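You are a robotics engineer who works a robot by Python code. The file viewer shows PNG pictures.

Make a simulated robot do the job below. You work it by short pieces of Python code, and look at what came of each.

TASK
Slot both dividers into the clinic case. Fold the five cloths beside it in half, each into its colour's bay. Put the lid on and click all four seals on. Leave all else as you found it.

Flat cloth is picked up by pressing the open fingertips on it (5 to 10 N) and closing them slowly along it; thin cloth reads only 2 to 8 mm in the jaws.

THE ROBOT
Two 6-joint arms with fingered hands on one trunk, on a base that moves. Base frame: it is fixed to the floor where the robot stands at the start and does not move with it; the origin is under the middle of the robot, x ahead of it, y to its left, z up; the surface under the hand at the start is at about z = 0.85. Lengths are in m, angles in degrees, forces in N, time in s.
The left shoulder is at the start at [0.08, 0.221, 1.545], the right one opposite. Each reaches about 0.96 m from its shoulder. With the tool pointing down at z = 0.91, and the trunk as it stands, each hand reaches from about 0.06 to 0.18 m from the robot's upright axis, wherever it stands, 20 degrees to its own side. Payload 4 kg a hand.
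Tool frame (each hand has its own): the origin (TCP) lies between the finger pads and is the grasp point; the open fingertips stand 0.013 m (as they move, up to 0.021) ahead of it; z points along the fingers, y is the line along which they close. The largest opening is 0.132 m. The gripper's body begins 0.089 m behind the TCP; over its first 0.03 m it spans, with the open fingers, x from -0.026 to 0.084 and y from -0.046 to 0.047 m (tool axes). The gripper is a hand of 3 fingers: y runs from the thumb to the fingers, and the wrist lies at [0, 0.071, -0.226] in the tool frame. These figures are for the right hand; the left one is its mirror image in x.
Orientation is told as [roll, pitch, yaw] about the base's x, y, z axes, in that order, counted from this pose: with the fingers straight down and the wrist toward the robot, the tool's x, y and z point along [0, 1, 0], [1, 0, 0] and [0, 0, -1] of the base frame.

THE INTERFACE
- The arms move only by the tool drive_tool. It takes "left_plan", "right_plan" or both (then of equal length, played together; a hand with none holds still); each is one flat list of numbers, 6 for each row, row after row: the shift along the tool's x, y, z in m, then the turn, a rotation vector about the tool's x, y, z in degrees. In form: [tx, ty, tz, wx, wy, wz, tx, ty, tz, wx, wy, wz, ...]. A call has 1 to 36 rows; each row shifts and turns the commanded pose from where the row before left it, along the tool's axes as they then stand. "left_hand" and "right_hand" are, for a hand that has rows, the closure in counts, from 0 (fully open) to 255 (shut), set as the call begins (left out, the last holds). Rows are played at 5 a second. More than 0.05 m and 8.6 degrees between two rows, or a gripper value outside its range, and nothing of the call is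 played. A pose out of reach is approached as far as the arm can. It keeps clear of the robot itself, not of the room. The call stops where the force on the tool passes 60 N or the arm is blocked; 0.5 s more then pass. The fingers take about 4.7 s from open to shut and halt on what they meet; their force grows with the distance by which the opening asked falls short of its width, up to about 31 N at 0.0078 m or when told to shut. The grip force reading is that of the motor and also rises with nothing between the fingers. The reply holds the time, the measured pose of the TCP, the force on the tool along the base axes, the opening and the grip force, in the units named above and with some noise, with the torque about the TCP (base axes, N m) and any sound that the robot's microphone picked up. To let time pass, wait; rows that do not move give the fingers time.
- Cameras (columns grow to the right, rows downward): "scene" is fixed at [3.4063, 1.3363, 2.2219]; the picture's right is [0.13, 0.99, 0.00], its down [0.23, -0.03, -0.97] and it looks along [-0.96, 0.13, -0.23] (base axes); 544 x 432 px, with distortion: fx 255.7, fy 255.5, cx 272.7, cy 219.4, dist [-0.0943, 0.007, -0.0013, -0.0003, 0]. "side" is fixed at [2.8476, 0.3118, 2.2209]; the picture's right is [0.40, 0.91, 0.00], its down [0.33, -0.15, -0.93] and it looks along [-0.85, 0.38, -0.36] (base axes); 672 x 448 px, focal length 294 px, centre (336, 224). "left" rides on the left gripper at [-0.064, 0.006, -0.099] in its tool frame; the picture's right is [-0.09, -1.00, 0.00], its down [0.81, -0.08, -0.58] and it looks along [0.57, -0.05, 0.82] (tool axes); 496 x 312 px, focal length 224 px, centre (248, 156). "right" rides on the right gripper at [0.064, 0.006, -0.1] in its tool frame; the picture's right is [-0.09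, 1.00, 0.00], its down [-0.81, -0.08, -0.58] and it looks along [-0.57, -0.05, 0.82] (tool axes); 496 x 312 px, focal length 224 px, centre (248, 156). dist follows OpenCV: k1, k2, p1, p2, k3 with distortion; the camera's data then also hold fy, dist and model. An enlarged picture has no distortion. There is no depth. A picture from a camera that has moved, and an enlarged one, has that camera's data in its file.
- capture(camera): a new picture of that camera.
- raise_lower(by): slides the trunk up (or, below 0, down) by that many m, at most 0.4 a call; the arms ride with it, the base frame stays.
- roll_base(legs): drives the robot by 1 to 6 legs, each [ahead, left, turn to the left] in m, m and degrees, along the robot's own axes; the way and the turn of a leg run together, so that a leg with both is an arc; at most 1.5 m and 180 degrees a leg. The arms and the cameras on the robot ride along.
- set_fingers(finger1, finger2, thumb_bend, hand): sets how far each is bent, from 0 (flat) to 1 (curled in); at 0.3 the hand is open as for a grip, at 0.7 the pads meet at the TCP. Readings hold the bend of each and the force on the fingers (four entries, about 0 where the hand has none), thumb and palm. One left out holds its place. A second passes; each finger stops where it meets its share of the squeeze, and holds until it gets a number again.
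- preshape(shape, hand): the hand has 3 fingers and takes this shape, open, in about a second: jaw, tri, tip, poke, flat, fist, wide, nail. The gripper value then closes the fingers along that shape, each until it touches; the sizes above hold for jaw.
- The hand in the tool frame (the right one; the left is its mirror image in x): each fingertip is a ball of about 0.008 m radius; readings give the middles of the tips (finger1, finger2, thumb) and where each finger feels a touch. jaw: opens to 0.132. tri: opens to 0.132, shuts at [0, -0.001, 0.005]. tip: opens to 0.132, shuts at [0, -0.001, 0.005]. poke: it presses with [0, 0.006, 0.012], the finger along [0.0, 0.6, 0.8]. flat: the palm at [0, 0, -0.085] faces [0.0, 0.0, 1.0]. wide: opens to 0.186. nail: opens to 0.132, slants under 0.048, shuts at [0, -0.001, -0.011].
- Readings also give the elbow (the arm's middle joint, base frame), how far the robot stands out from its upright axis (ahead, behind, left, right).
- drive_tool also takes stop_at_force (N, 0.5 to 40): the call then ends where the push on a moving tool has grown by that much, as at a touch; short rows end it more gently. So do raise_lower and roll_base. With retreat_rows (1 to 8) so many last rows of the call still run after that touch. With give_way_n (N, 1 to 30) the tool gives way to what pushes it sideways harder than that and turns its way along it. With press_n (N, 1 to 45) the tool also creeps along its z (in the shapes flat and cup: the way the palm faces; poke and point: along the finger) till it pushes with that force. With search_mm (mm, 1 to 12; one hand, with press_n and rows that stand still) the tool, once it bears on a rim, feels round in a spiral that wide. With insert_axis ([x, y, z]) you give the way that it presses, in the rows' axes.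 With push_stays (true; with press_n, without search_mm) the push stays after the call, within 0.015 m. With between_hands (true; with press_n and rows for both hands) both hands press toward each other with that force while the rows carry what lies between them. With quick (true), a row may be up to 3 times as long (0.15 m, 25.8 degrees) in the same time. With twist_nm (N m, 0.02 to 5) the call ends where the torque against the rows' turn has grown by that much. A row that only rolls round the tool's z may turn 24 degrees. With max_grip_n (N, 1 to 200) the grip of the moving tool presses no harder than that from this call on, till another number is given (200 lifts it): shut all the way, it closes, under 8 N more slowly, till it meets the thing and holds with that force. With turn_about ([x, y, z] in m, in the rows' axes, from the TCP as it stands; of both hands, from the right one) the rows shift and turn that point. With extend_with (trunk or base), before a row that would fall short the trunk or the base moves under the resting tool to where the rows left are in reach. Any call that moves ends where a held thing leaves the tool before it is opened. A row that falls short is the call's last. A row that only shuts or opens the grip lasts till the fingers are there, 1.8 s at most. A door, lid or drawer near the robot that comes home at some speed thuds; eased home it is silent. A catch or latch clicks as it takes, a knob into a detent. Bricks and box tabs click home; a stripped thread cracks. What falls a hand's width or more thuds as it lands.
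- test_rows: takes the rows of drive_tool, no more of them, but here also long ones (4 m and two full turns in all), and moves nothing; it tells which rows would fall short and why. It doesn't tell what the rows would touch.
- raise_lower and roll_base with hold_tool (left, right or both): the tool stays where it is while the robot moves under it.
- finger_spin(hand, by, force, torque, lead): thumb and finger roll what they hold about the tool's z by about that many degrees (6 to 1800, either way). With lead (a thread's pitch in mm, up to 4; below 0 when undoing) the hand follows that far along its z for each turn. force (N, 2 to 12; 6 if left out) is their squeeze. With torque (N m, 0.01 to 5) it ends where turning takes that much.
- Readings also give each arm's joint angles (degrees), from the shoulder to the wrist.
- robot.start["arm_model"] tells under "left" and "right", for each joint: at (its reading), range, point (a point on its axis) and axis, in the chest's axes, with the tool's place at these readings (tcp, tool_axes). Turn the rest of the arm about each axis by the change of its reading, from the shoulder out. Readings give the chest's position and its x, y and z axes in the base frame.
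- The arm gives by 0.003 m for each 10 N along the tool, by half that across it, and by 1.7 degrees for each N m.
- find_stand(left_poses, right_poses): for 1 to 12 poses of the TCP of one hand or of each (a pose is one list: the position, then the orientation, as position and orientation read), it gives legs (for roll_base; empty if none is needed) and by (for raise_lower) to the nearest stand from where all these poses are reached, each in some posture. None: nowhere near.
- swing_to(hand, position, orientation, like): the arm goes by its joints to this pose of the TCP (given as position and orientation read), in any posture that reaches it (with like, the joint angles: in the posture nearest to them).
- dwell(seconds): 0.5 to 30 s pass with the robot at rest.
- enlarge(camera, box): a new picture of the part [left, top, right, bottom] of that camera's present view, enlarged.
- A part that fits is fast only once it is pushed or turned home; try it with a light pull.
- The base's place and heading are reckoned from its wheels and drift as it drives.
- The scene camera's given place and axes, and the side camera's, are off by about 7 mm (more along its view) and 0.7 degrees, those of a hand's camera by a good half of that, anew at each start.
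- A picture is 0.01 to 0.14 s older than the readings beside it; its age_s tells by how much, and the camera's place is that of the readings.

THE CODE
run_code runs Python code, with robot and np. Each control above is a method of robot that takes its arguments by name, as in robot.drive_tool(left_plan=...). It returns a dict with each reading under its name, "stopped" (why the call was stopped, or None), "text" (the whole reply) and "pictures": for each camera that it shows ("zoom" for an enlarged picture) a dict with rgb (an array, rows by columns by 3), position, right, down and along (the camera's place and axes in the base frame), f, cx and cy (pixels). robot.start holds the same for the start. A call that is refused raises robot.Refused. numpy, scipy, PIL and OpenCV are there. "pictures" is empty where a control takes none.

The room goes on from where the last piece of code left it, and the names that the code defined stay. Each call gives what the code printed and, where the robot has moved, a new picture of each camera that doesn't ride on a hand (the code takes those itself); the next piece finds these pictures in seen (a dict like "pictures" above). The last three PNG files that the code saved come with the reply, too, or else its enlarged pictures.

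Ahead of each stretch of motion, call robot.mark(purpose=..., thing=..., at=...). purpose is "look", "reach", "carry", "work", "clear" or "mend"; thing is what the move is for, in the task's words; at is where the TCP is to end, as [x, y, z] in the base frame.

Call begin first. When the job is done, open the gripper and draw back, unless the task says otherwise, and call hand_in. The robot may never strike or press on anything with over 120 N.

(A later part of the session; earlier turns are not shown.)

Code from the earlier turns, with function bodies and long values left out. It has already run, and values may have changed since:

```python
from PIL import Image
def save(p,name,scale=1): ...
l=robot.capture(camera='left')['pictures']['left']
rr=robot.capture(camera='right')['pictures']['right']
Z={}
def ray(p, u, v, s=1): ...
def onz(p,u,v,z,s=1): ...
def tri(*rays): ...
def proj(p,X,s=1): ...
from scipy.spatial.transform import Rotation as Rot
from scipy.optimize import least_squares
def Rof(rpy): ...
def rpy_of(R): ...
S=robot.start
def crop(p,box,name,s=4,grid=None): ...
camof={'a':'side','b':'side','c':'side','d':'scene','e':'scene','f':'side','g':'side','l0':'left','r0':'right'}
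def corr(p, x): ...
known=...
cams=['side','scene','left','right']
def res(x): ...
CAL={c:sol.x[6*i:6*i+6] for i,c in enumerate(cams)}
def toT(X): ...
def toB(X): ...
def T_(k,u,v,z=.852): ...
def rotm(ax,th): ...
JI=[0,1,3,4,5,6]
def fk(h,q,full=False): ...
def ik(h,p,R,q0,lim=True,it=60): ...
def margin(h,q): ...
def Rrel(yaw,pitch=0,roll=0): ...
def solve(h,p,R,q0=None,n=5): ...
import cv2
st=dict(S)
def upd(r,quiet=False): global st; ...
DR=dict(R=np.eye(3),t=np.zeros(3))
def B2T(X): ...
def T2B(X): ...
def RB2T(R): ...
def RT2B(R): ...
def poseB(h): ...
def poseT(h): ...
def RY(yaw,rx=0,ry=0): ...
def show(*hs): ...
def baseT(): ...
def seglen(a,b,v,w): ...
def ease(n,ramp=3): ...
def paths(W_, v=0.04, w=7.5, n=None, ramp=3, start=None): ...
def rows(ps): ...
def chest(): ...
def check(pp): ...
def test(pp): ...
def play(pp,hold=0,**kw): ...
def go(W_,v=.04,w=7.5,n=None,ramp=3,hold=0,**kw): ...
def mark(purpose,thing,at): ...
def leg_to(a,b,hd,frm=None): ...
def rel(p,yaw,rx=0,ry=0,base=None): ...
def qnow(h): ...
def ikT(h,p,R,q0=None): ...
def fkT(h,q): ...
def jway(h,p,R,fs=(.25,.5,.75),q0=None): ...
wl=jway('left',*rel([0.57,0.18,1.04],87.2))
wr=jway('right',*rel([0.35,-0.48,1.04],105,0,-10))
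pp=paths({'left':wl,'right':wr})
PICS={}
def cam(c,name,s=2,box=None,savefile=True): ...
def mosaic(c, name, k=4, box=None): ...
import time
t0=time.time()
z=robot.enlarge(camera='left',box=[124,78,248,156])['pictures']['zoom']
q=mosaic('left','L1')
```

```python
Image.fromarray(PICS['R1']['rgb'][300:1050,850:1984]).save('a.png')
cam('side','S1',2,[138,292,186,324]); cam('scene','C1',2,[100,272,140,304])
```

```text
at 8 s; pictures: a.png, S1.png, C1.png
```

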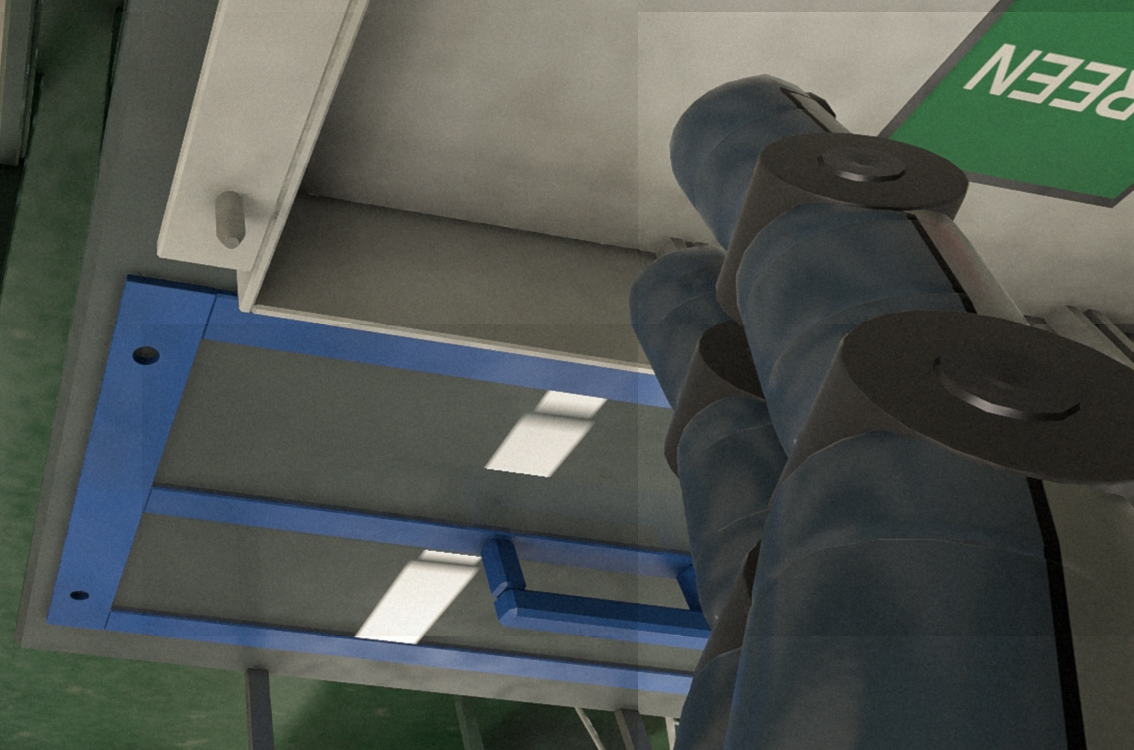

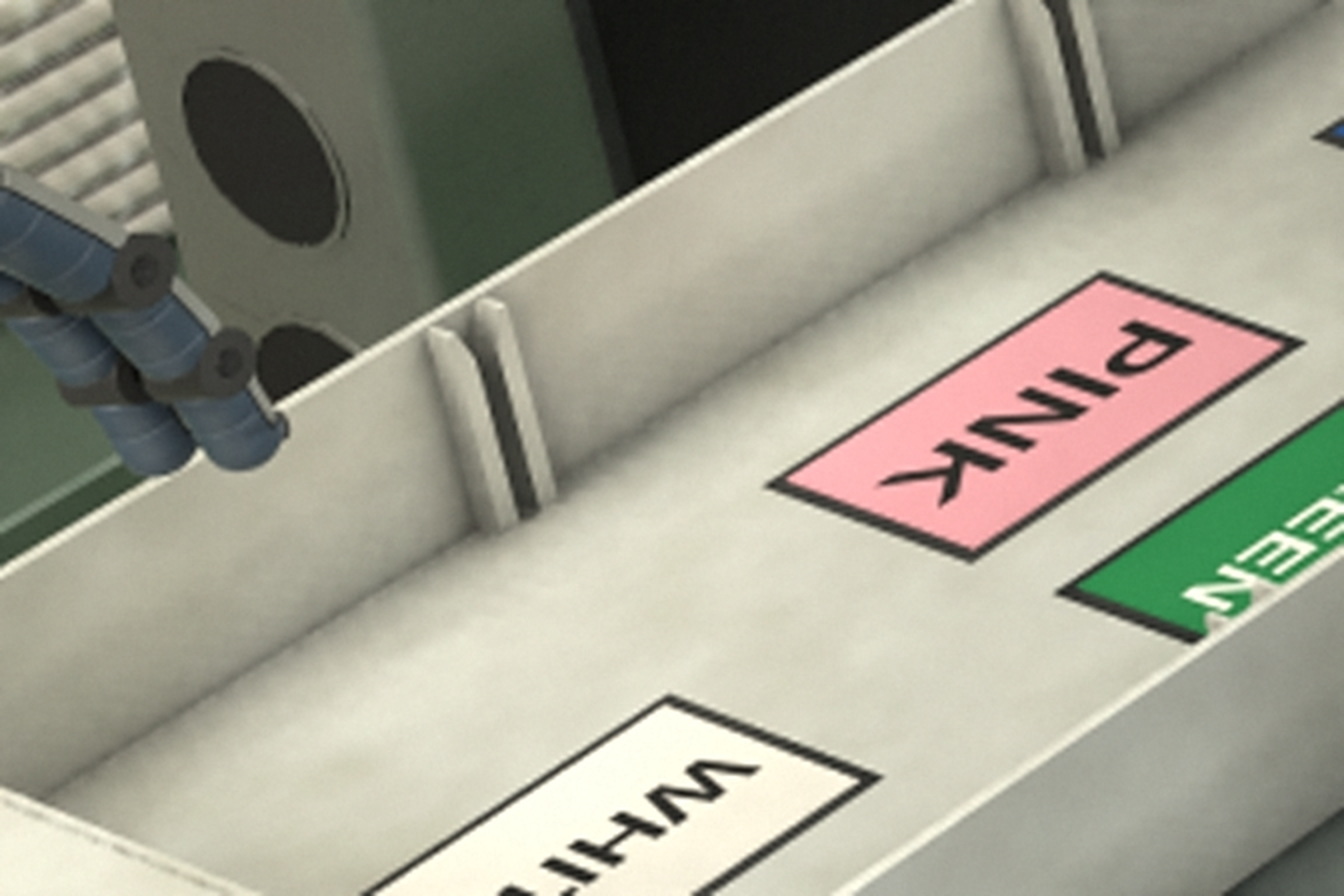

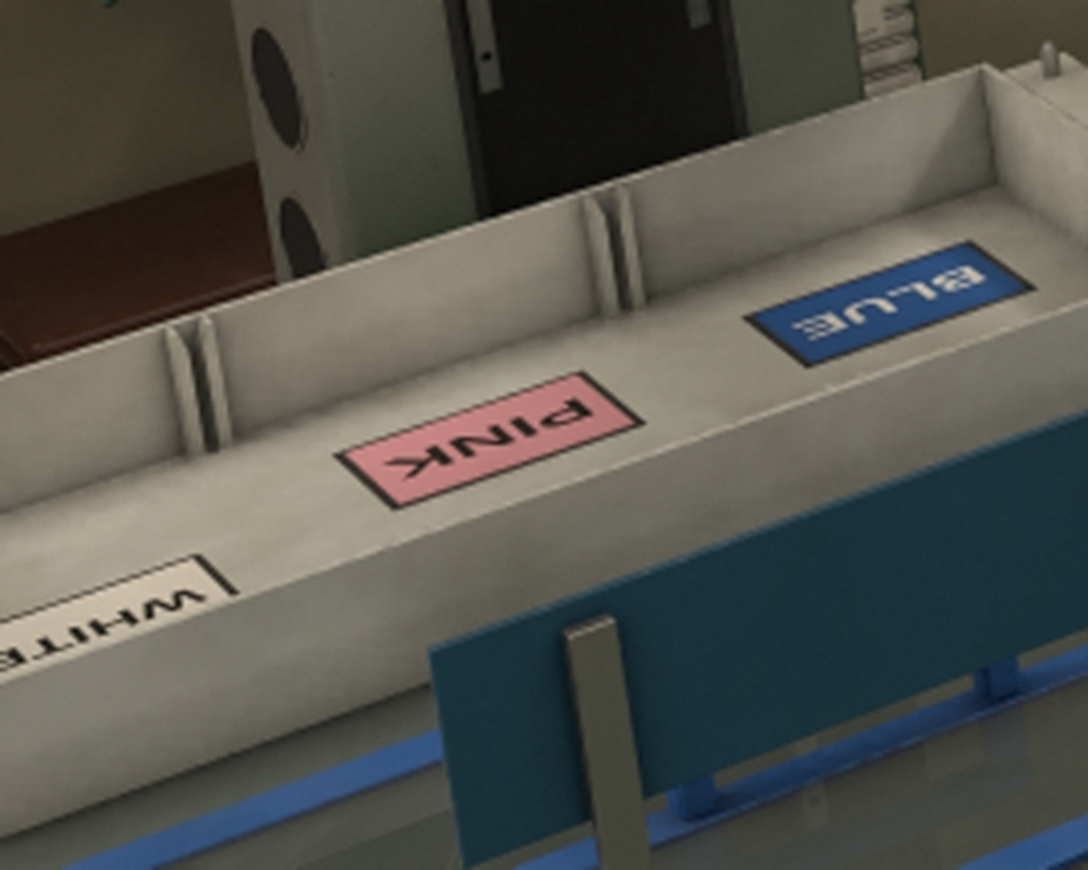

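```python
for k in ['a','b','c','d','e']:
    PICS[k]=dict(Z[k],cam=camof[k])
PICS['l0']=dict(l,cam='left',pose=(np.array(S['left_position']),Rof(S['left_orientation'])))
PICS['r0']=dict(rr,cam='right',pose=(np.array(S['right_position']),Rof(S['right_orientation'])))
STAND={'l0':0,'r0':0,'L1':1,'R1':1}
PAR=dict(zt=(.85,.002),ca=(.528,.02),cb=(-.461,.02),cy=(0,2),cw=(.151,.005),cl=(.26,.005),ch=(.067,.003),wall=(.003,.001),pa=(.11,.003),pb=(.2755,.003),ph=(.084,.005),sb=(.086,.003),fh=(.064,.005),fa=(.13,.01),fb=(.295,.01),
 la=(.879,.02),lb=(-.4595,.02),ly=(0,2),lw=(.151,.005),ll=(.292,.005),lh=(.003,.001),
 d1a=(.768,.02),d1b=(-.122,.02),d1y=(-2.8,2),d2a=(.77,.02),d2b=(-.052,.02),d2y=(-2.8,2),dl=(.1455,.004),dz=(.066,.004))
def model(m):
    L={}; zt=m['zt']
    def put(n,a,b,y,x_,y_,z):
        c,s=np.cos(np.radians(y)),np.sin(np.radians(y)); L[n]=np.array([a+c*x_-s*y_,b+s*x_+c*y_,z])
    C=(m['ca'],m['cb'],m['cy']); D=(m['la'],m['lb'],m['ly'])
    for nb,sb in(('L',1),('R',-1)):
        for na,sa in(('N',-1),('F',1)):
            n=nb+na
            put('ct'+n,*C,sa*m['cw'],sb*m['cl'],zt+m['ch']); put('cb'+n,*C,sa*m['cw'],sb*m['cl'],zt)
            put('ci'+n,*C,sa*(m['cw']-m['wall']),sb*(m['cl']-m['wall']),zt+m['ch'])
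            put('pin'+n,*C,sa*m['pa'],sb*m['pb'],zt+m['ph']); put('pb'+n,*C,sa*m['pa'],sb*m['pb'],zt+m['fh'])
            put('fl'+n,*C,sa*m['fa'],sb*m['fb'],zt+m['fh'])
            put('slot'+n,*C,sa*(m['cw']-m['wall']),sb*m['sb'],zt+m['ch'])
            put('hole'+n,*D,sa*m['pa'],sb*m['pb'],zt+m['lh']); put('lid'+n,*D,sa*m['lw'],sb*m['ll'],zt+m['lh'])
    for d in('d1','d2'):
        for na,sa in(('N',-1),('F',1)): put(d+na,m[d+'a'],m[d+'b'],m[d+'y'],sa*m['dl'],0,zt+m['dz'])
    return L
OBS=[]  # (pic, landmark or (A,B) or ('tool',xyz) or ('base',xyz), u, v, sigma) in the picture's own pixels
def ob(pic,lst,s=1,off=(0,0),sig=1.5):
    for n,u,v in lst: OBS.append((pic,n,(u+off[0]+.5)/s,(v+off[1]+.5)/s,sig/s))
ob('a',[('pinRN',137,549),('pinRF',399,657),('pinLF',1171,144),('pinLN',931,73),('cbRF',510,785),('ctRF',486,686),('ctRN',119,541),('ctLN',876,92),('ctLF',1202,190),('holeRN',600,850),('flRN',84,581),('flRF',408,715),('flLF',1220,162)],2,sig=2)
ob('c',[('holeRF',424,824),('holeLF',1129,218),('holeLN',863,137),('holeRN',122,694),('lidLN',833,110),('lidLF',1198,222),('lidRN',44,693),('lidRF',462,874)],2)
ob('b',[('d1N',219,586),('d2N',296,539),('d2F',614,641)],2,sig=2)
ob('d',[('pinRN',192,458),('pinRF',260,537),('pinLF',876,329),('cbRF',307,626),('ctRF',297,560),('holeRN',319,667),('holeRF',401,765),('holeLF',1042,504),('lidLF',1078,513),('lidRN',284,662),('lidRF',396,795)],2,sig=2)
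ob('e',[('d1N',96,450),('d2N',168,428),('d2F',298,518),('d1F',224,543)],2,sig=2)
ob('S1',[('slotRN',456,316)],2,sig=6); ob('C1',[('slotRN',184,321),('slotLN',604,190),('ctLN',983,63),('pinLN',1049,43)],2,sig=4)
ob('l0',[('holeLF',427,429),('holeLN',620,388),('lidLN',689,398),('lidLF',413,443),('d1F',474,518),('d2F',514,577)],2,sig=1.5)
for a,u,v,X in known: ob(a,[(('base',X),u,v)],2,sig=3)
ob('L1',[('holeLN',948,296),('lidLN',877,419),('d1N',697,781),(('d1N','d1F'),826,0),('d2N',490,764),(('d2N','d2F'),480,0)],off=(300,0),sig=2)
ob('L1',[('pinLF',214,293),('pinLN',119,636),('flLF',171,197),('flLN',75,621),('slotLF',803,195),(('ctLF','ctRF'),983,192),(('ciLF','ciRF'),983,203),(('ctLF','ctRF'),460,170),(('ctLN','ctRN'),983,664),(('ctLN','ctRN'),300,648)],off=(1000,500),sig=2.5)
ob('L1',[(('tool',[-0.0116,0.0356,0.0057]),455,498),(('tool',[0.0118,0.035,0.0047]),468,640),(('tool',[0.0001,-0.0362,0.004]),955,608)],off=(300,0),sig=8)
ob('R1',[('holeRN',146,355),('holeRF',79,595),('lidRN',127,281),('lidRF',48,622),('pinRF',231,241),('flRF',159,256),('ctRF',246,312),(('ctLF','ctRF'),650,377),(('ciLF','ciRF'),650,371),('ciRF',253,307)],off=(850,300),sig=2)
ob('R1',[(('tool',[0.0123,0.0741,0.0057]),735,138),(('tool',[-0.0118,0.0743,0.0048]),685,303)],off=(850,300),sig=8)
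def camT(p,cal,sx):
    q=corr(p,cal); Rz=Rot.from_euler('z',sx[2],degrees=True).as_matrix(); piv=np.array([.5,-.3,0]); t=np.array([sx[0],sx[1],0])
    q['position']=Rz@(toT(q['position'])-piv)+piv+t
    for k in('right','down','along'): q[k]=Rz@toT(q[k])
    return q
def pj(q,X):
    X=np.asarray(X)-q['position']; z=X@q['along']; return np.array([q['cx']+q['f']*(X@q['right'])/z,q['cy']+q['f']*(X@q['down'])/z]).T
def bundle(verbose=True):
    global CAL,M_,SX,LMK
    pn=list(PAR); ns=max(STAND.values())
    def unpack(x):
        return {c:x[6*i:6*i+6] for i,c in enumerate(cams)},dict(zip(pn,x[24:24+len(pn)])),np.r_[np.zeros((1,3)),x[24+len(pn):].reshape(-1,3)]
    def f(x,det=False):
        C,m,sx=unpack(x); L=model(m); out=[]; D=[]
        for c in cams:
            s=1 if c in('side','scene') else .55
            out+=list(C[c][:3]/(np.array([.005,.005,.01])*s))+list(C[c][3:]/(np.radians(.6)*s))
        out+=[(m[k]-PAR[k][0])/PAR[k][1] for k in pn]; out+=list((sx[1:]/[.03,.03,2]).ravel())
        Q={k:camT(PICS[k],C[PICS[k]['cam']],sx[STAND.get(k,0)]) for k in {o[0] for o in OBS}}
        for pic,n,u,v,sg in OBS:
            q=Q[pic]
            if isinstance(n,str): e=pj(q,L[n])-[u,v]
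            elif n[0]=='base': e=pj(q,toT(n[1]))-[u,v]
            elif n[0]=='tool': p0,R_=PICS[pic]['pose']; e=pj(corr(PICS[pic],C[PICS[pic]['cam']]),p0+R_@np.array(n[1]))-[u,v]
            else:
                nn=np.cross(L[n[0]]-q['position'],L[n[1]]-q['position']); nn=np.array([nn@q['right'],nn@q['down'],nn@q['along']])
                e=np.array([(nn[0]*(u-q['cx'])+nn[1]*(v-q['cy'])+nn[2]*q['f'])/np.hypot(nn[0],nn[1])])
            out+=list(e/sg); D.append((pic,n,(e/sg).round(1)))
        return D if det else np.array(out)
    x0=np.r_[np.concatenate([CAL[c] for c in cams]),[PAR[k][0] for k in pn],np.zeros(3*ns)]
    so=least_squares(f,x0,loss='soft_l1',x_scale='jac',max_nfev=40); CAL,M_,SX=unpack(so.x); LMK=model(M_)
    if verbose:
        for c in cams: print(c,CAL[c][:3],np.degrees(CAL[c][3:]))
        print({k:round(float(v),4) for k,v in M_.items()}); print(SX)
        print([d for d in f(so.x,True) if np.abs(d[2]).max()>1.8])
def setDR(sx):
    Rz=Rot.from_euler('z',sx[2],degrees=True).as_matrix(); piv=np.array([.5,-.3,0]); DR['R']=Rz; DR['t']=piv-Rz@piv+[sx[0],sx[1],0]
bundle()
```

```text
side [0.0028 0.0017 0.0037] [0.1587 0.2549 0.4927]
scene [-0.0045  0.0021  0.0015] [0.6846 0.7521 0.3378]
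left [-0.0032 -0.0014 -0.003 ] [0.5018 0.1846 0.2369]
right [ 0.0001 -0.0002  0.002 ] [ 0.237  -0.1664 -0.3028]
{'zt': 0.8503, 'ca': 0.5264, 'cb': -0.4606, 'cy': 0.213, 'cw': 0.1512, 'cl': 0.2607, 'ch': 0.0664, 'wall': 0.003, 'pa': 0.11, 'pb': 0.2759, 'ph': 0.0834, 'sb': 0.0875, 'fh': 0.0658, 'fa': 0.1345, 'fb': 0.2919, 'la': 0.881, 'lb': -0.4604, 'ly': 0.1043, 'lw': 0.1514, 'll': 0.2915, 'lh': 0.003, 'd1a': 0.7676, 'd1b': -0.1232, 'd1y': -3.109, 'd2a': 0.771, 'd2b': -0.0529, 'd2y': -3.1762, 'dl': 0.1466, 'dz': 0.0677}
[[ 0.      0.      0.    ]
 [ 0.0016 -0.0026 -0.1065]]
[]
at 8 s; pictures: none, as the robot has not moved
```

```python
setDR(SX[1]); show()
def intool(p):
    q=corr(p,CAL[p['cam']]); p0,R_=p['pose']; q['position']=R_.T@(q['position']-p0)
    for k in('right','down','along'): q[k]=R_.T@q[k]
    return q
def ray2(q,u,v):
    d=q['right']*(u+.5-q['cx'])/q['f']+q['down']*(v+.5-q['cy'])/q['f']+q['along']; return q['position'],d/np.linalg.norm(d)
def onpl(q,u,v,ax,val):
    o,d=ray2(q,u,v); return o+d*(val-o[ax])/d[ax]
q=intool(PICS['L1'])
print('finger dip',onpl(q,588,492,0,-.0225),'pip',onpl(q,350,675,0,-.0235),'pip rim',onpl(q,478,690,0,-.0235),'dip rim',onpl(q,510,500,0,-.0225))
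print('thumb pip',onpl(q,1663,852,0,-.0135),'dip',onpl(q,1365,690,0,0))
q=intool(PICS['R1']); print('open dip',onpl(q,1712,465,0,.0225),'pip',onpl(q,1858,680,0,.0235))
q=camT(PICS['L1'],CAL['left'],SX[1])
for u,v in[(158,134),(315,212),(593,304)]: print('seal',onpl(q,u+300,v,2,.877),onpl(q,u+300+30,v,2,.877))
```

```text
left [ 0.7725 -0.1071  1.04  ] [-0.1 -0.2 88.3] F [0.9 1.  1.6] M [-0.16  0.12 -0.03] w 0.054 g 0.1 ff [0.0, 0.0, 0.0, 0.0, 0.1, 0.0] q [3.5, 18.1, 0.0, 89.4, 41.8, -107.3, 96.4]
right [ 0.5638 -0.7714  1.0403] [ -9.6   2.5 105.8] F [-0.3 -0.2 -0.1] M [ 0.02 -0.05  0.  ] w 0.132 g 0.0 ff [0.0, 0.1, 0.1, 0.0, 0.0, 0.0] q [42.6, -13.8, 0.0, 125.1, -15.9, -70.7, -144.1]
finger dip [-0.0225  0.0465 -0.0181] pip [-0.0235  0.0514 -0.0503] pip rim [-0.0235  0.0422 -0.051 ] dip rim [-0.0225  0.053  -0.021 ]
thumb pip [-0.0135 -0.0528 -0.05  ] dip [ 0.     -0.0448 -0.0124]
open dip [ 0.0225  0.0679 -0.0227] pip [ 0.0235  0.0564 -0.0543]
seal [0.8042 0.0371 0.877 ] [0.8046 0.0293 0.877 ]
seal [ 0.7877 -0.0004  0.877 ] [ 0.7882 -0.0085  0.877 ]
seal [ 0.7679 -0.0759  0.877 ] [ 0.7684 -0.0846  0.877 ]
at 8 s; pictures: none, as the robot has not moved
```

```python
g1=np.array([M_['d1a'],M_['d1b'],0.901]); Rg1=RY(90+M_['d1y'])
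mark('reach','first divider',g1)
pp=paths({'left':[(g1+[0,0,.06],Rg1),(g1,Rg1)]},v=.025); check(pp)
play(pp,left_hand=200,stop_at_force=None) if False else play(pp,left_hand=200)
print(st['left_fingertips'])
q=mosaic('left','L2'); save(q,'a.png',.6)
```

```text
left 8 rows; min margin 8.8 at 0 max err 0.0002 max dq 5 end q [  2.  19.  65.  40. -89.  81.]
t 10.0 stopped: None
  | left joints allow a turn about the tool's z of: [260.0, -80.0]
left [ 0.7663 -0.1228  0.9016] [-0.1  0.2 87. ] F [1.5 1.4 1.2] M [-0.21  0.21 -0.04] w 0.0278 g 0.1 ff [0.0, 0.0, 0.0, 0.0, 0.0, 0.1] q [1.8, 17.6, 0.0, 66.7, 39.9, -89.5, 81.6]
[[-0.0123, 0.0222, 0.0053], [0.0124, 0.0228, 0.0049], [-0.0006, -0.0227, 0.0043]]
at 10 s; pictures: scene, side, a.png
```

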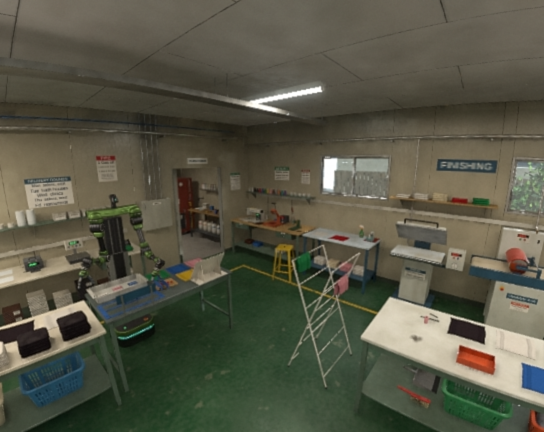

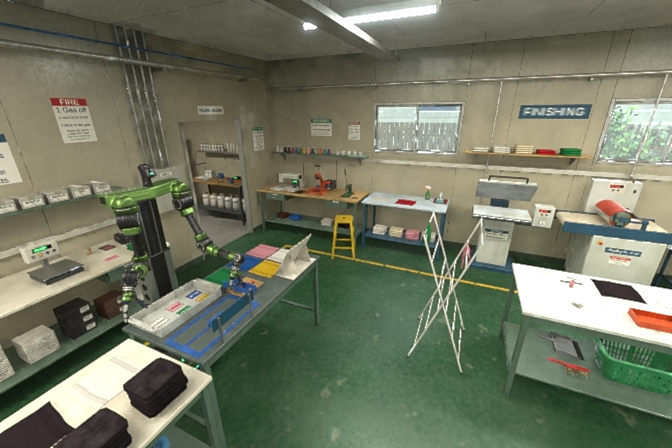

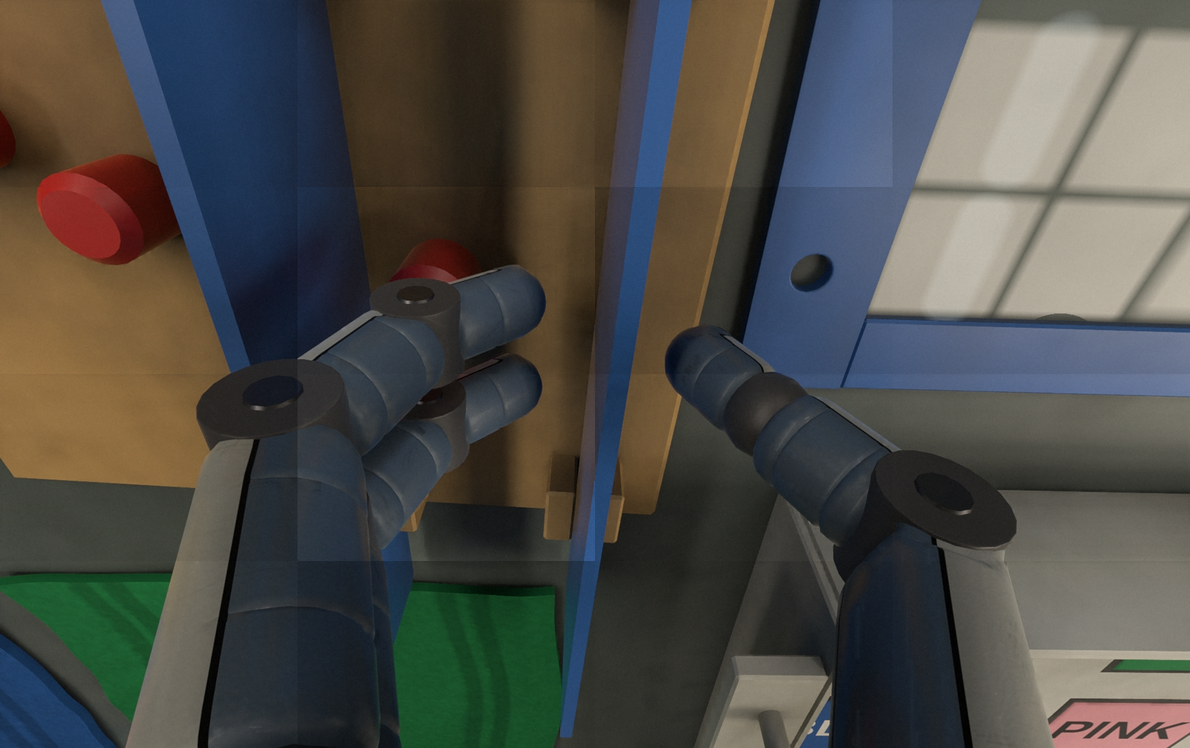

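```python
STAND['L2']=1
tp=st['left_fingertips']
ob('L2',[('holeLN',811,272),('d1N',566,737),(('d1N','d1F'),674,0),(('d2N','d2F'),118,0),(('d2N','d2F'),236,362),('flLF',738,674),(('ctLF','ctRF'),1180,653),(('lidLN','lidLF'),820,0),(('lidLN','lidRN'),1180,395)],s=.6,sig=2)
ob('L2',[(('tool',tp[0]),509,301),(('tool',tp[1]),510,386),(('tool',tp[2]),700,361)],s=.6,sig=5)
bundle(); setDR(SX[1]); show('left')
p,R=poseT('left'); print('div in tool',R.T@(LMK['d1N']-p),R.T@(LMK['d1F']-p))
def still(h,n=1,**kw):
    hs=[h] if isinstance(h,str) else h
    r=upd(robot.drive_tool(**{x+'_plan':[0.]*6*n for x in hs},**kw)); show(*hs); return r
still('left',1,left_hand=255); print(st['left_fingertips'])
```

```text
side [0.0025 0.0016 0.0049] [0.1682 0.2405 0.4645]
scene [-0.0046  0.0017  0.003 ] [0.6971 0.7294 0.3048]
left [-0.0031 -0.0015 -0.0024] [0.4475 0.2236 0.2956]
right [ 0.0003 -0.0004  0.0023] [ 0.2268 -0.1633 -0.2531]
{'zt': 0.8506, 'ca': 0.5267, 'cb': -0.4609, 'cy': 0.2266, 'cw': 0.1511, 'cl': 0.2605, 'ch': 0.0664, 'wall': 0.0031, 'pa': 0.1099, 'pb': 0.2758, 'ph': 0.0835, 'sb': 0.0876, 'fh': 0.0658, 'fa': 0.1345, 'fb': 0.2914, 'la': 0.8808, 'lb': -0.4602, 'ly': 0.153, 'lw': 0.1512, 'll': 0.2914, 'lh': 0.003, 'd1a': 0.7674, 'd1b': -0.1235, 'd1y': -3.0628, 'd2a': 0.7711, 'd2b': -0.0534, 'd2y': -3.1332, 'dl': 0.146, 'dz': 0.0684}
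[[ 0.      0.      0.    ]
 [ 0.0017 -0.003  -0.0218]]
[('l0', 'd2F', array([-0.3,  1.9]))]
left [ 0.7662 -0.1228  0.9016] [-0.1  0.2 87.1] F [1.5 1.4 1.2] M [-0.21  0.21 -0.04] w 0.0278 g 0.1 ff [0.0, 0.0, 0.0, 0.0, 0.0, 0.1] q [1.8, 17.6, 0.0, 66.7, 39.9, -89.5, 81.6]
div in tool [ 0.1447 -0.0004 -0.0176] [-0.1473 -0.0011 -0.0171]
t 11.8 stopped: None
  | left joints allow a turn about the tool's z of: [260.0, -80.0]
left [ 0.7661 -0.1223  0.9013] [-0.1  0.1 87.1] F [1.8 2.8 1.3] M [-0.25  0.25 -0.05] w 0.001 g 30.7 ff [14.5, 14.5, 0.1, 0.0, 27.8, 0.0] q [1.8, 17.6, 0.0, 66.8, 39.8, -89.4, 81.6]
[[-0.012, 0.0069, 0.0045], [0.0123, 0.0066, 0.0058], [0.0001, -0.0075, 0.0021]]
at 12 s; pictures: scene, side
```

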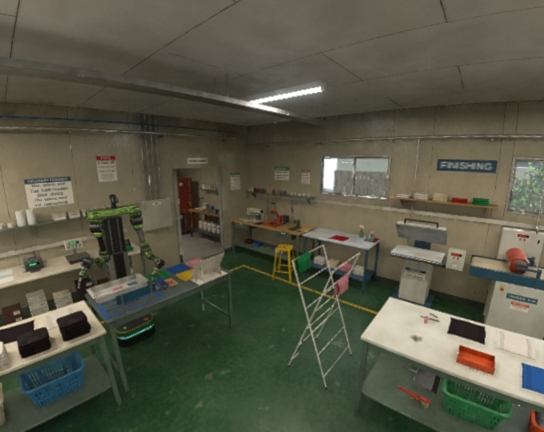

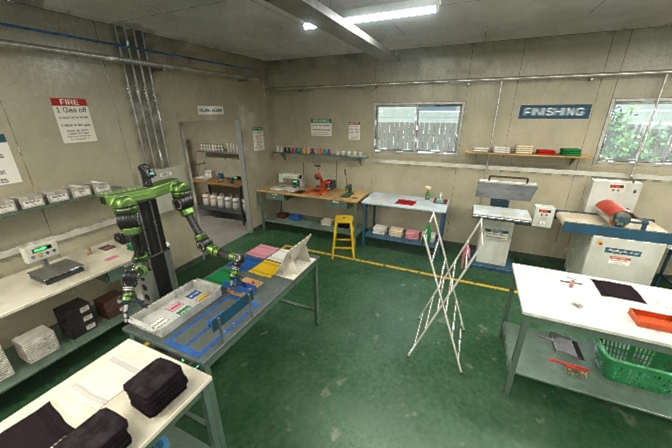

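```python
p,R=poseT('left')
sR=(LMK['slotRN']+LMK['slotRF'])/2; Rs=RY(90+M_['cy']+0.1)
t1=np.array([sR[0]-.0013,sR[1]+.0005,.970])
mark('carry','first divider',[t1[0],t1[1],.896])
pp=paths({'left':[(p+[0,0,.05],R),(p+[-.015,-.02,.105],R),(t1+[.01,.04,.04],Rs),(t1,Rs)]},v=.035); check(pp)
play(pp)
q=mosaic('left','L3'); save(q,'a.png',.6)
cam('side','S2',2,[135,285,191,322]); q=mosaic('right','R2',box=(248,78,496,234)); save(q,'b.png')
```

```text
left 20 rows; min margin 13.3 at 4 max err 0.0001 max dq 8 end q [-60.  13.  84.  22. -63. 145.]
t 16.7 stopped: None
  | left joints allow a turn about the tool's z of: [100.0, -20.0]
left [ 0.525  -0.5486  0.9698] [ 0.2 -0.3 90. ] F [1.6 1.4 0.9] M [-0.19  0.25 -0.05] w 0.001 g 30.9 ff [14.6, 14.7, 0.0, 0.0, 29.1, 0.1] q [-60.1, 13.3, 0.0, 84.3, 21.8, -63.9, 145.1]
at 17 s; pictures: scene, side, a.png, S2.png, b.png
```

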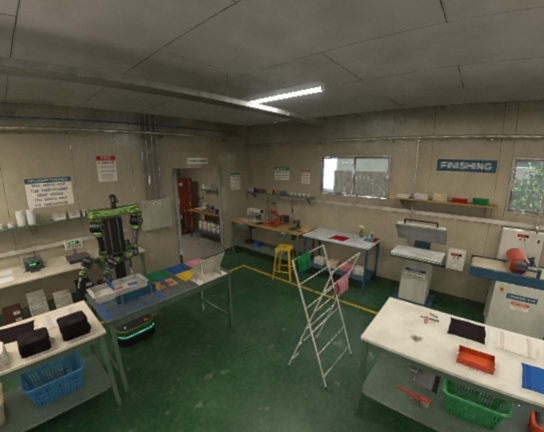

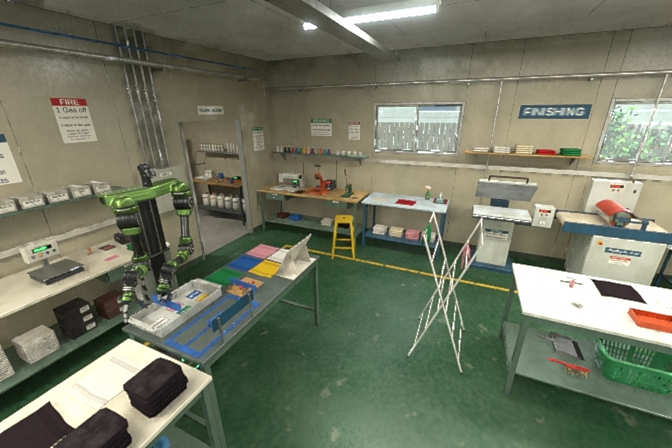

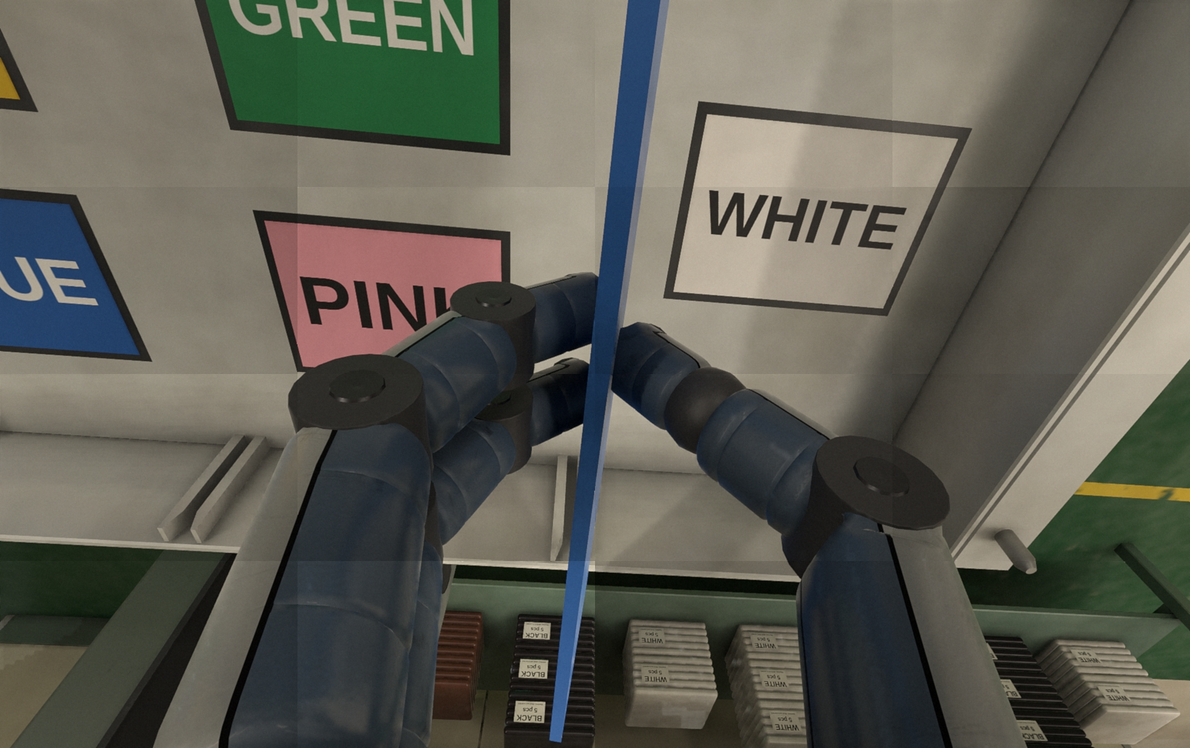

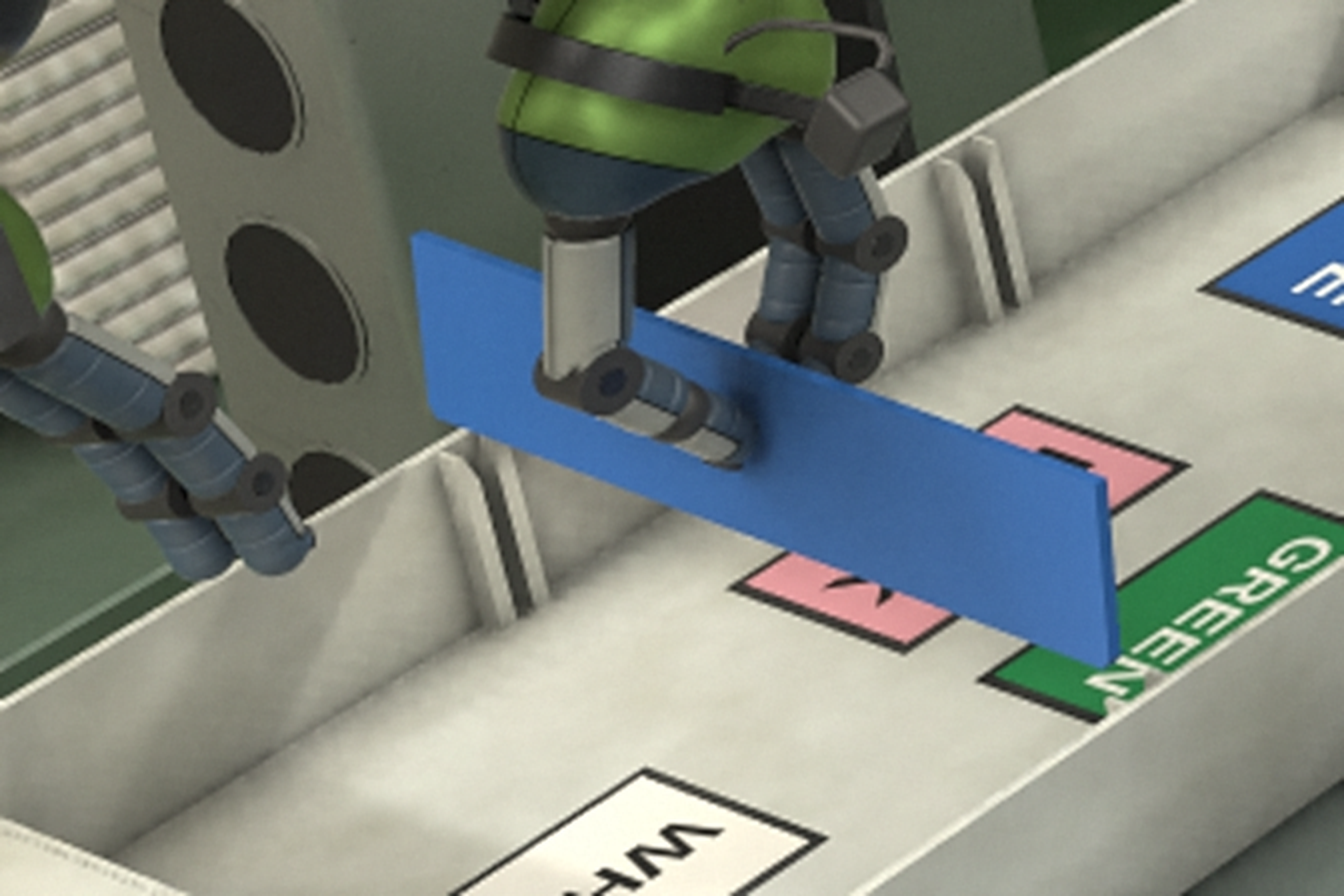

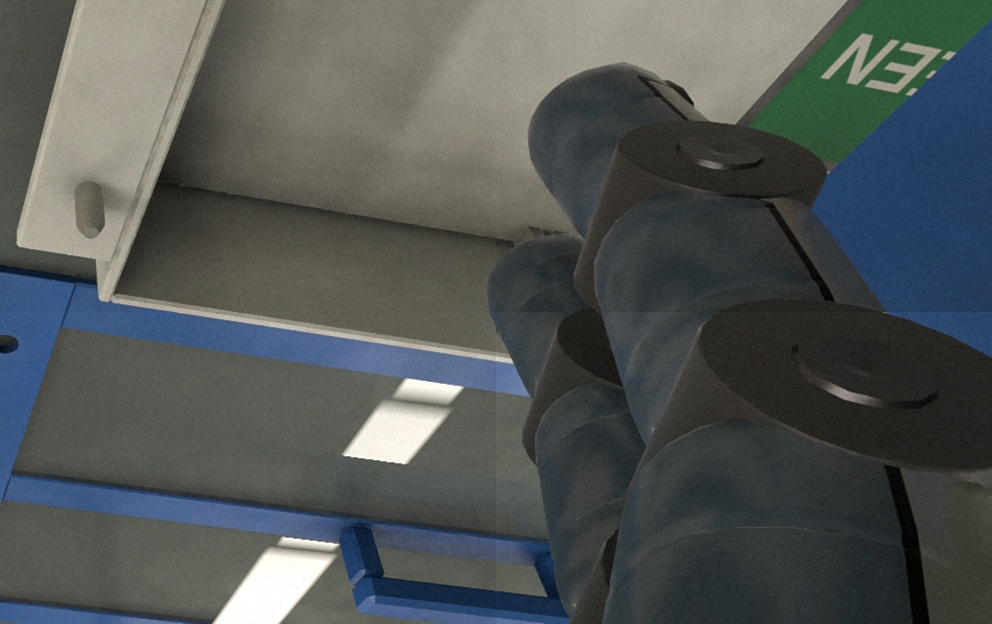

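```python
Image.fromarray(PICS['L3']['rgb'][700:1248,700:1300]).resize((1200,1096),Image.BICUBIC).save('a.png')
Image.fromarray(PICS['L3']['rgb'][720:1000,200:480]).resize((840,840),Image.BICUBIC).save('b.png')
cam('scene','C2',2,[96,268,136,300])
```

```text
at 17 s; pictures: a.png, b.png, C2.png
```

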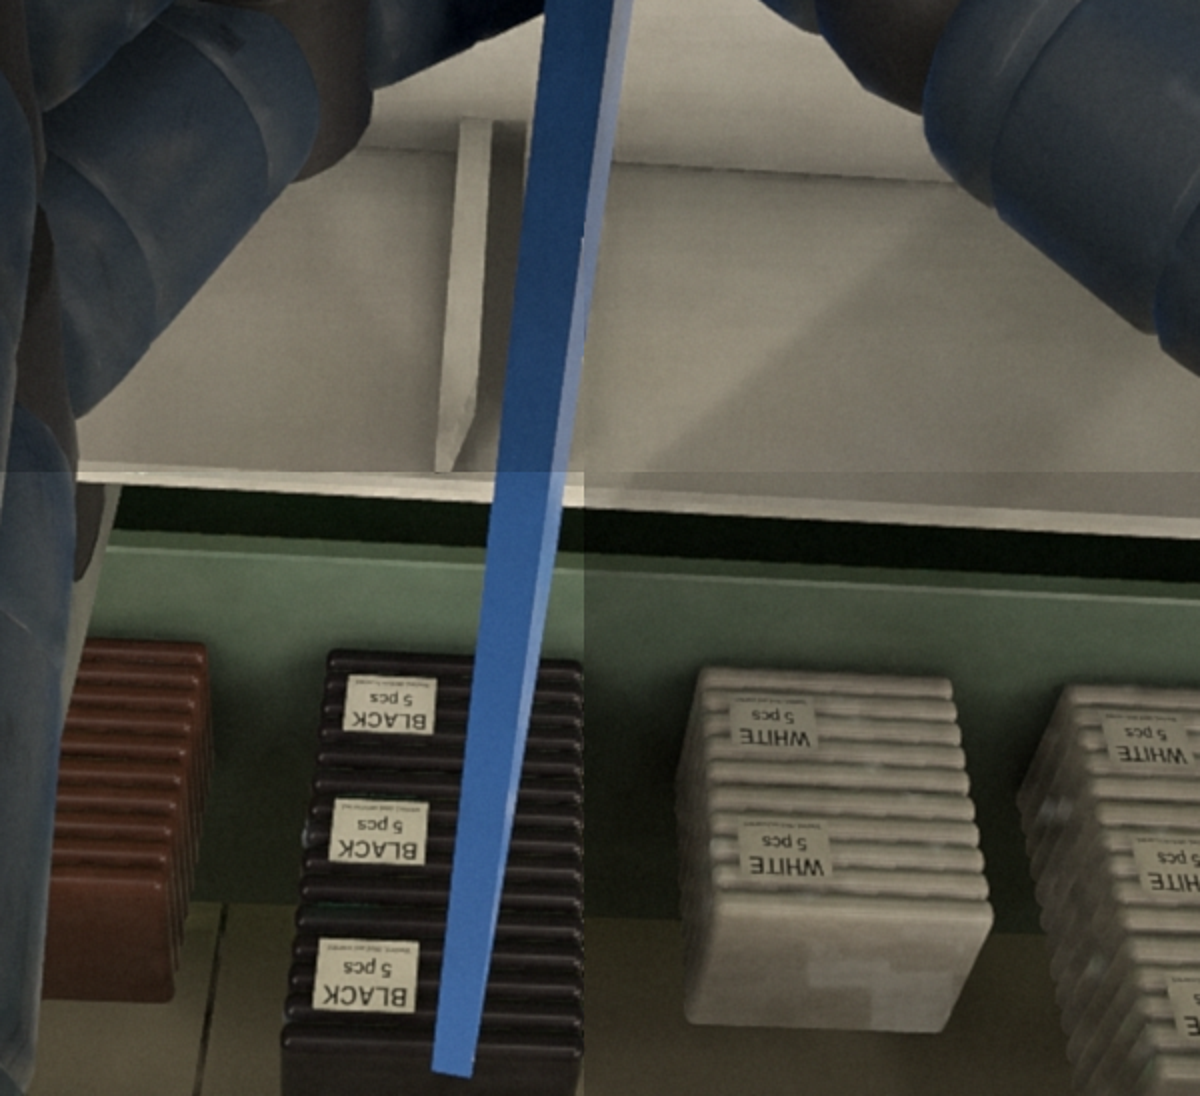

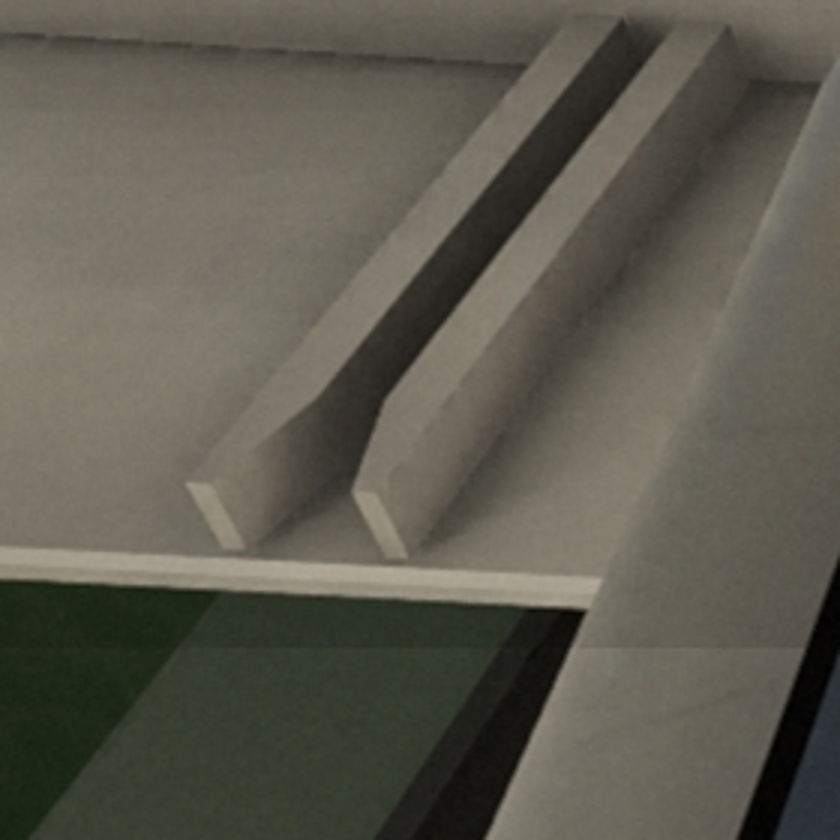

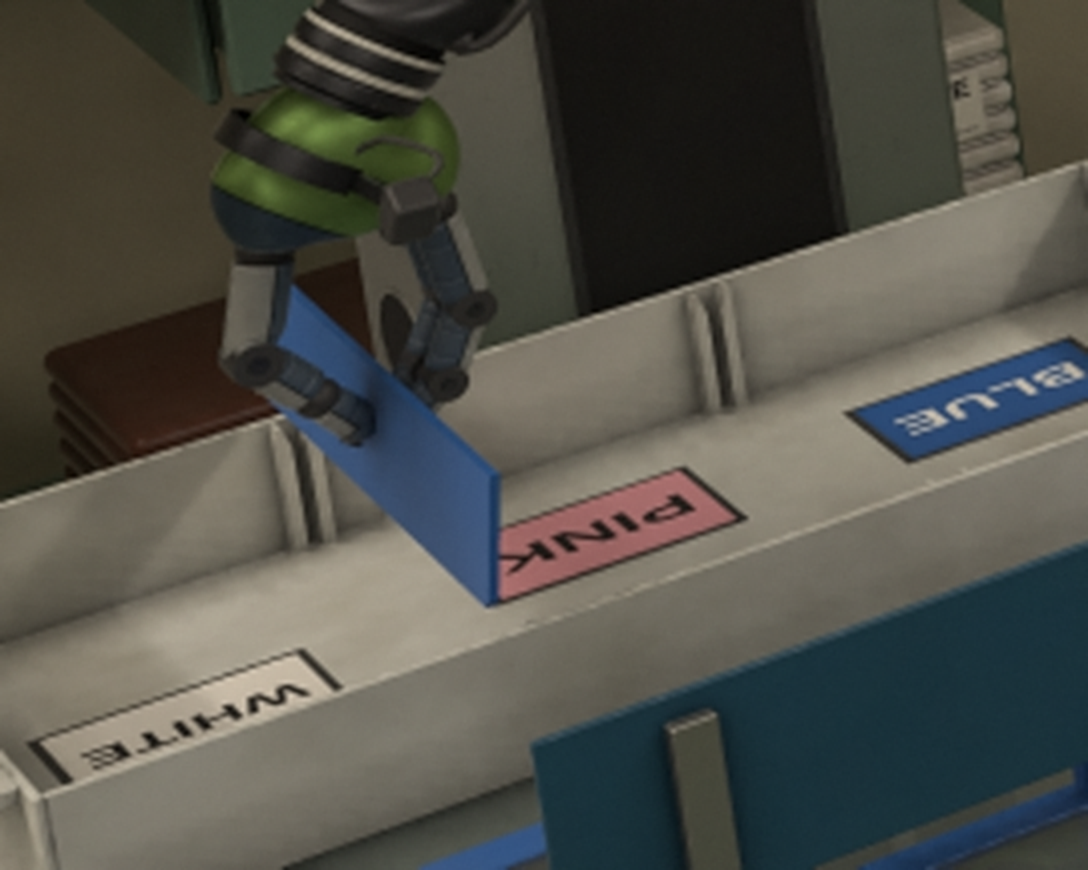

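```python
STAND['L3']=1
ob('L3',[('slotLN',315,556),(('ctLN','ctRN'),0,578),(('ctLN','ctRN'),590,608)],s=3,off=(600,2160),sig=5)
ob('L3',[(('ctLN','ctRN'),1200,541),(('ctLN','ctRN'),600,507)],s=2,off=(1400,1400),sig=4)
ob('L3',[('pinRN',1030,567),(('ctRN','ctRF'),1189,240),(('ciRN','ciRF'),1189,226),(('flRN','flRF'),1189,337)],s=.6,sig=2)
bundle(); setDR(SX[1])
def CT(name): p=PICS[name]; return camT(p,CAL[p['cam']],SX[STAND.get(name,0)])
def fitdiv(obs,x0):
    def pts(x):
        R=Rot.from_euler('xyz',x[3:6],degrees=True).as_matrix(); t=.002; dl=M_['dl']
        f=lambda a,b,z: x[:3]+R@np.array([a,b,z])
        return dict(TN=f(-dl,0,0),TF=f(dl,0,0),BN=f(-dl,0,-x[6]),BF=f(dl,0,-x[6]),BNr=f(-dl,-t,-x[6]),BFr=f(dl,-t,-x[6]),BNl=f(-dl,t,-x[6]),BFl=f(dl,t,-x[6]))
    def f(x):
        L=pts(x); o=[(x[6]-.06)/.003,x[3]/10,x[4]/1.]
        for pic,n,u,v,sg in obs:
            q=CT(pic)
            if isinstance(n,str): o+=list((pj(q,L[n])-[u,v])/sg)
            else:
                nn=np.cross(L[n[0]]-q['position'],L[n[1]]-q['position']); nn=np.array([nn@q['right'],nn@q['down'],nn@q['along']])
                o.append((nn[0]*(u-q['cx'])+nn[1]*(v-q['cy'])+nn[2]*q['f'])/np.hypot(nn[0],nn[1])/sg)
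        return np.array(o)
    so=least_squares(f,x0); print(so.x,so.fun.round(1)); return so.x,pts(so.x)
def mk(pic,lst,s=1,off=(0,0),sig=1.5): return [(pic,n,(u+off[0]+.5)/s,(v+off[1]+.5)/s,sig/s) for n,u,v in lst]
o=mk('L3',[('TN',451,1074),(('TN','TF'),577,0),(('BNr','BFr'),633,0),(('BNr','BFr'),575,400)],2,(1400,1400),3)+mk('L3',[(('TN','TF'),643,0),(('BNr','BFr'),668,0)],.6,sig=1.5)
o+=mk('S2',[('TN',421,234),('TF',1098,479),('BF',1110,666),('BN',441,420)],2,sig=4)+mk('C2',[('TF',496,475),('BF',493,604)],2,sig=3)
x,L=fitdiv(o,np.r_[poseT('left')[0]+[0,0,.017],0,0,0,.06]); 
for k in['TN','TF','BN','BF']: print(k,L[k])
print(LMK['slotRN'],LMK['slotRF']); show('left')
q=intool(PICS['L3']); print('dip',onpl(q,492/.6,300/.6,0,-.0225),'pip',onpl(q,357/.6,386/.6,0,-.0235),'tpip',onpl(q,881/.6,476/.6,0,-.0135))
```

```text
side [0.004  0.0017 0.0059] [0.1592 0.2046 0.499 ]
scene [-0.0043  0.0027  0.0043] [0.7074 0.7142 0.326 ]
left [-0.0029 -0.0017 -0.003 ] [0.452  0.1921 0.4209]
right [ 0.0011 -0.0011  0.003 ] [ 0.1478 -0.204  -0.1364]
{'zt': 0.8509, 'ca': 0.5258, 'cb': -0.4608, 'cy': 0.2389, 'cw': 0.1519, 'cl': 0.2606, 'ch': 0.0664, 'wall': 0.0034, 'pa': 0.1101, 'pb': 0.2755, 'ph': 0.0832, 'sb': 0.0867, 'fh': 0.0652, 'fa': 0.1349, 'fb': 0.291, 'la': 0.8807, 'lb': -0.4603, 'ly': 0.1172, 'lw': 0.1513, 'll': 0.2912, 'lh': 0.003, 'd1a': 0.7675, 'd1b': -0.1236, 'd1y': -3.1259, 'd2a': 0.7713, 'd2b': -0.0535, 'd2y': -3.1804, 'dl': 0.146, 'dz': 0.0685}
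[[ 0.      0.      0.    ]
 [ 0.0016 -0.0032  0.0185]]
[('R1', 'ctRF', array([-2. ,  0.5])), ('L3', 'slotLN', array([-0.4,  2.2])), ('L3', ('flRN', 'flRF'), array([-5.8]))]
[ 0.5263 -0.5458  0.9896 -7.5261  0.2284 -0.1912  0.0607] [ 0.2 -0.8  0.2 -0.3 -0.6 -0.2  0.3 -0.2  0.1 -0.4 -0.9 -0.6  0.1 -0.5  1.1  0.3 -0.9 -1.7 -0.4 -1.1  0.4  1.2]
TN [ 0.3803 -0.5453  0.9902]
TF [ 0.6723 -0.5463  0.989 ]
BN [ 0.38   -0.5533  0.93  ]
BF [ 0.672  -0.5542  0.9289]
[ 0.3778 -0.5481  0.9173] [ 0.6746 -0.5469  0.9173]
left [ 0.5251 -0.5487  0.9698] [ 0.2 -0.3 90. ] F [1.6 1.4 0.9] M [-0.19  0.25 -0.05] w 0.001 g 30.9 ff [14.6, 14.7, 0.0, 0.0, 29.1, 0.1] q [-60.1, 13.3, 0.0, 84.3, 21.8, -63.9, 145.1]
dip [-0.0225  0.0229 -0.0155] pip [-0.0235  0.036  -0.0443] tpip [-0.0135 -0.0386 -0.0445]
at 17 s; pictures: none, as the robot has not moved
```

```python
def held_target(h,Xc,Rc,Xt,Rt_):
    p,R=poseT(h); D=Rt_@Rc.T; return Xt+D@(p-Xc),D@R
Rc=Rot.from_euler('xyz',x[3:6],degrees=True).as_matrix(); Bc=(L['BN']+L['BF'])/2
Rcase=Rot.from_euler('z',M_['cy'],degrees=True).as_matrix(); sR=(LMK['slotRN']+LMK['slotRF'])/2
pa,Ra=held_target('left',Bc,Rc,np.r_[sR[:2],.923],Rcase); print(pa,rpy_of(Ra))
mark('carry','first divider',pa-[0,0,.069])
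pp=paths({'left':[(pa,Ra),(pa-[0,0,.02],Ra)]},v=.006,w=3,ramp=1); check(pp)
r=play(pp,stop_at_force=5)
```

```text
[ 0.525  -0.5478  0.9636] [-0.0563 -7.8252 90.4517]
left 6 rows; min margin 23.9 at 2 max err 0.0001 max dq 2 end q [-62.  18.  75.  17. -65. 147.]
t 18.5 stopped: None
  | left joints allow a turn about the tool's z of: [110.0, -20.0]
left [ 0.5238 -0.5472  0.9441] [-0.3 -7.7 90.6] F [-3.   1.3  2.2] M [-0.15  0.04  0.03] w 0.0015 g 30.9 ff [17.1, 14.1, 0.0, 0.1, 30.6, 0.0] q [-62.1, 17.1, 0.0, 75.8, 16.2, -64.7, 147.9]
at 18 s; pictures: scene, side
```

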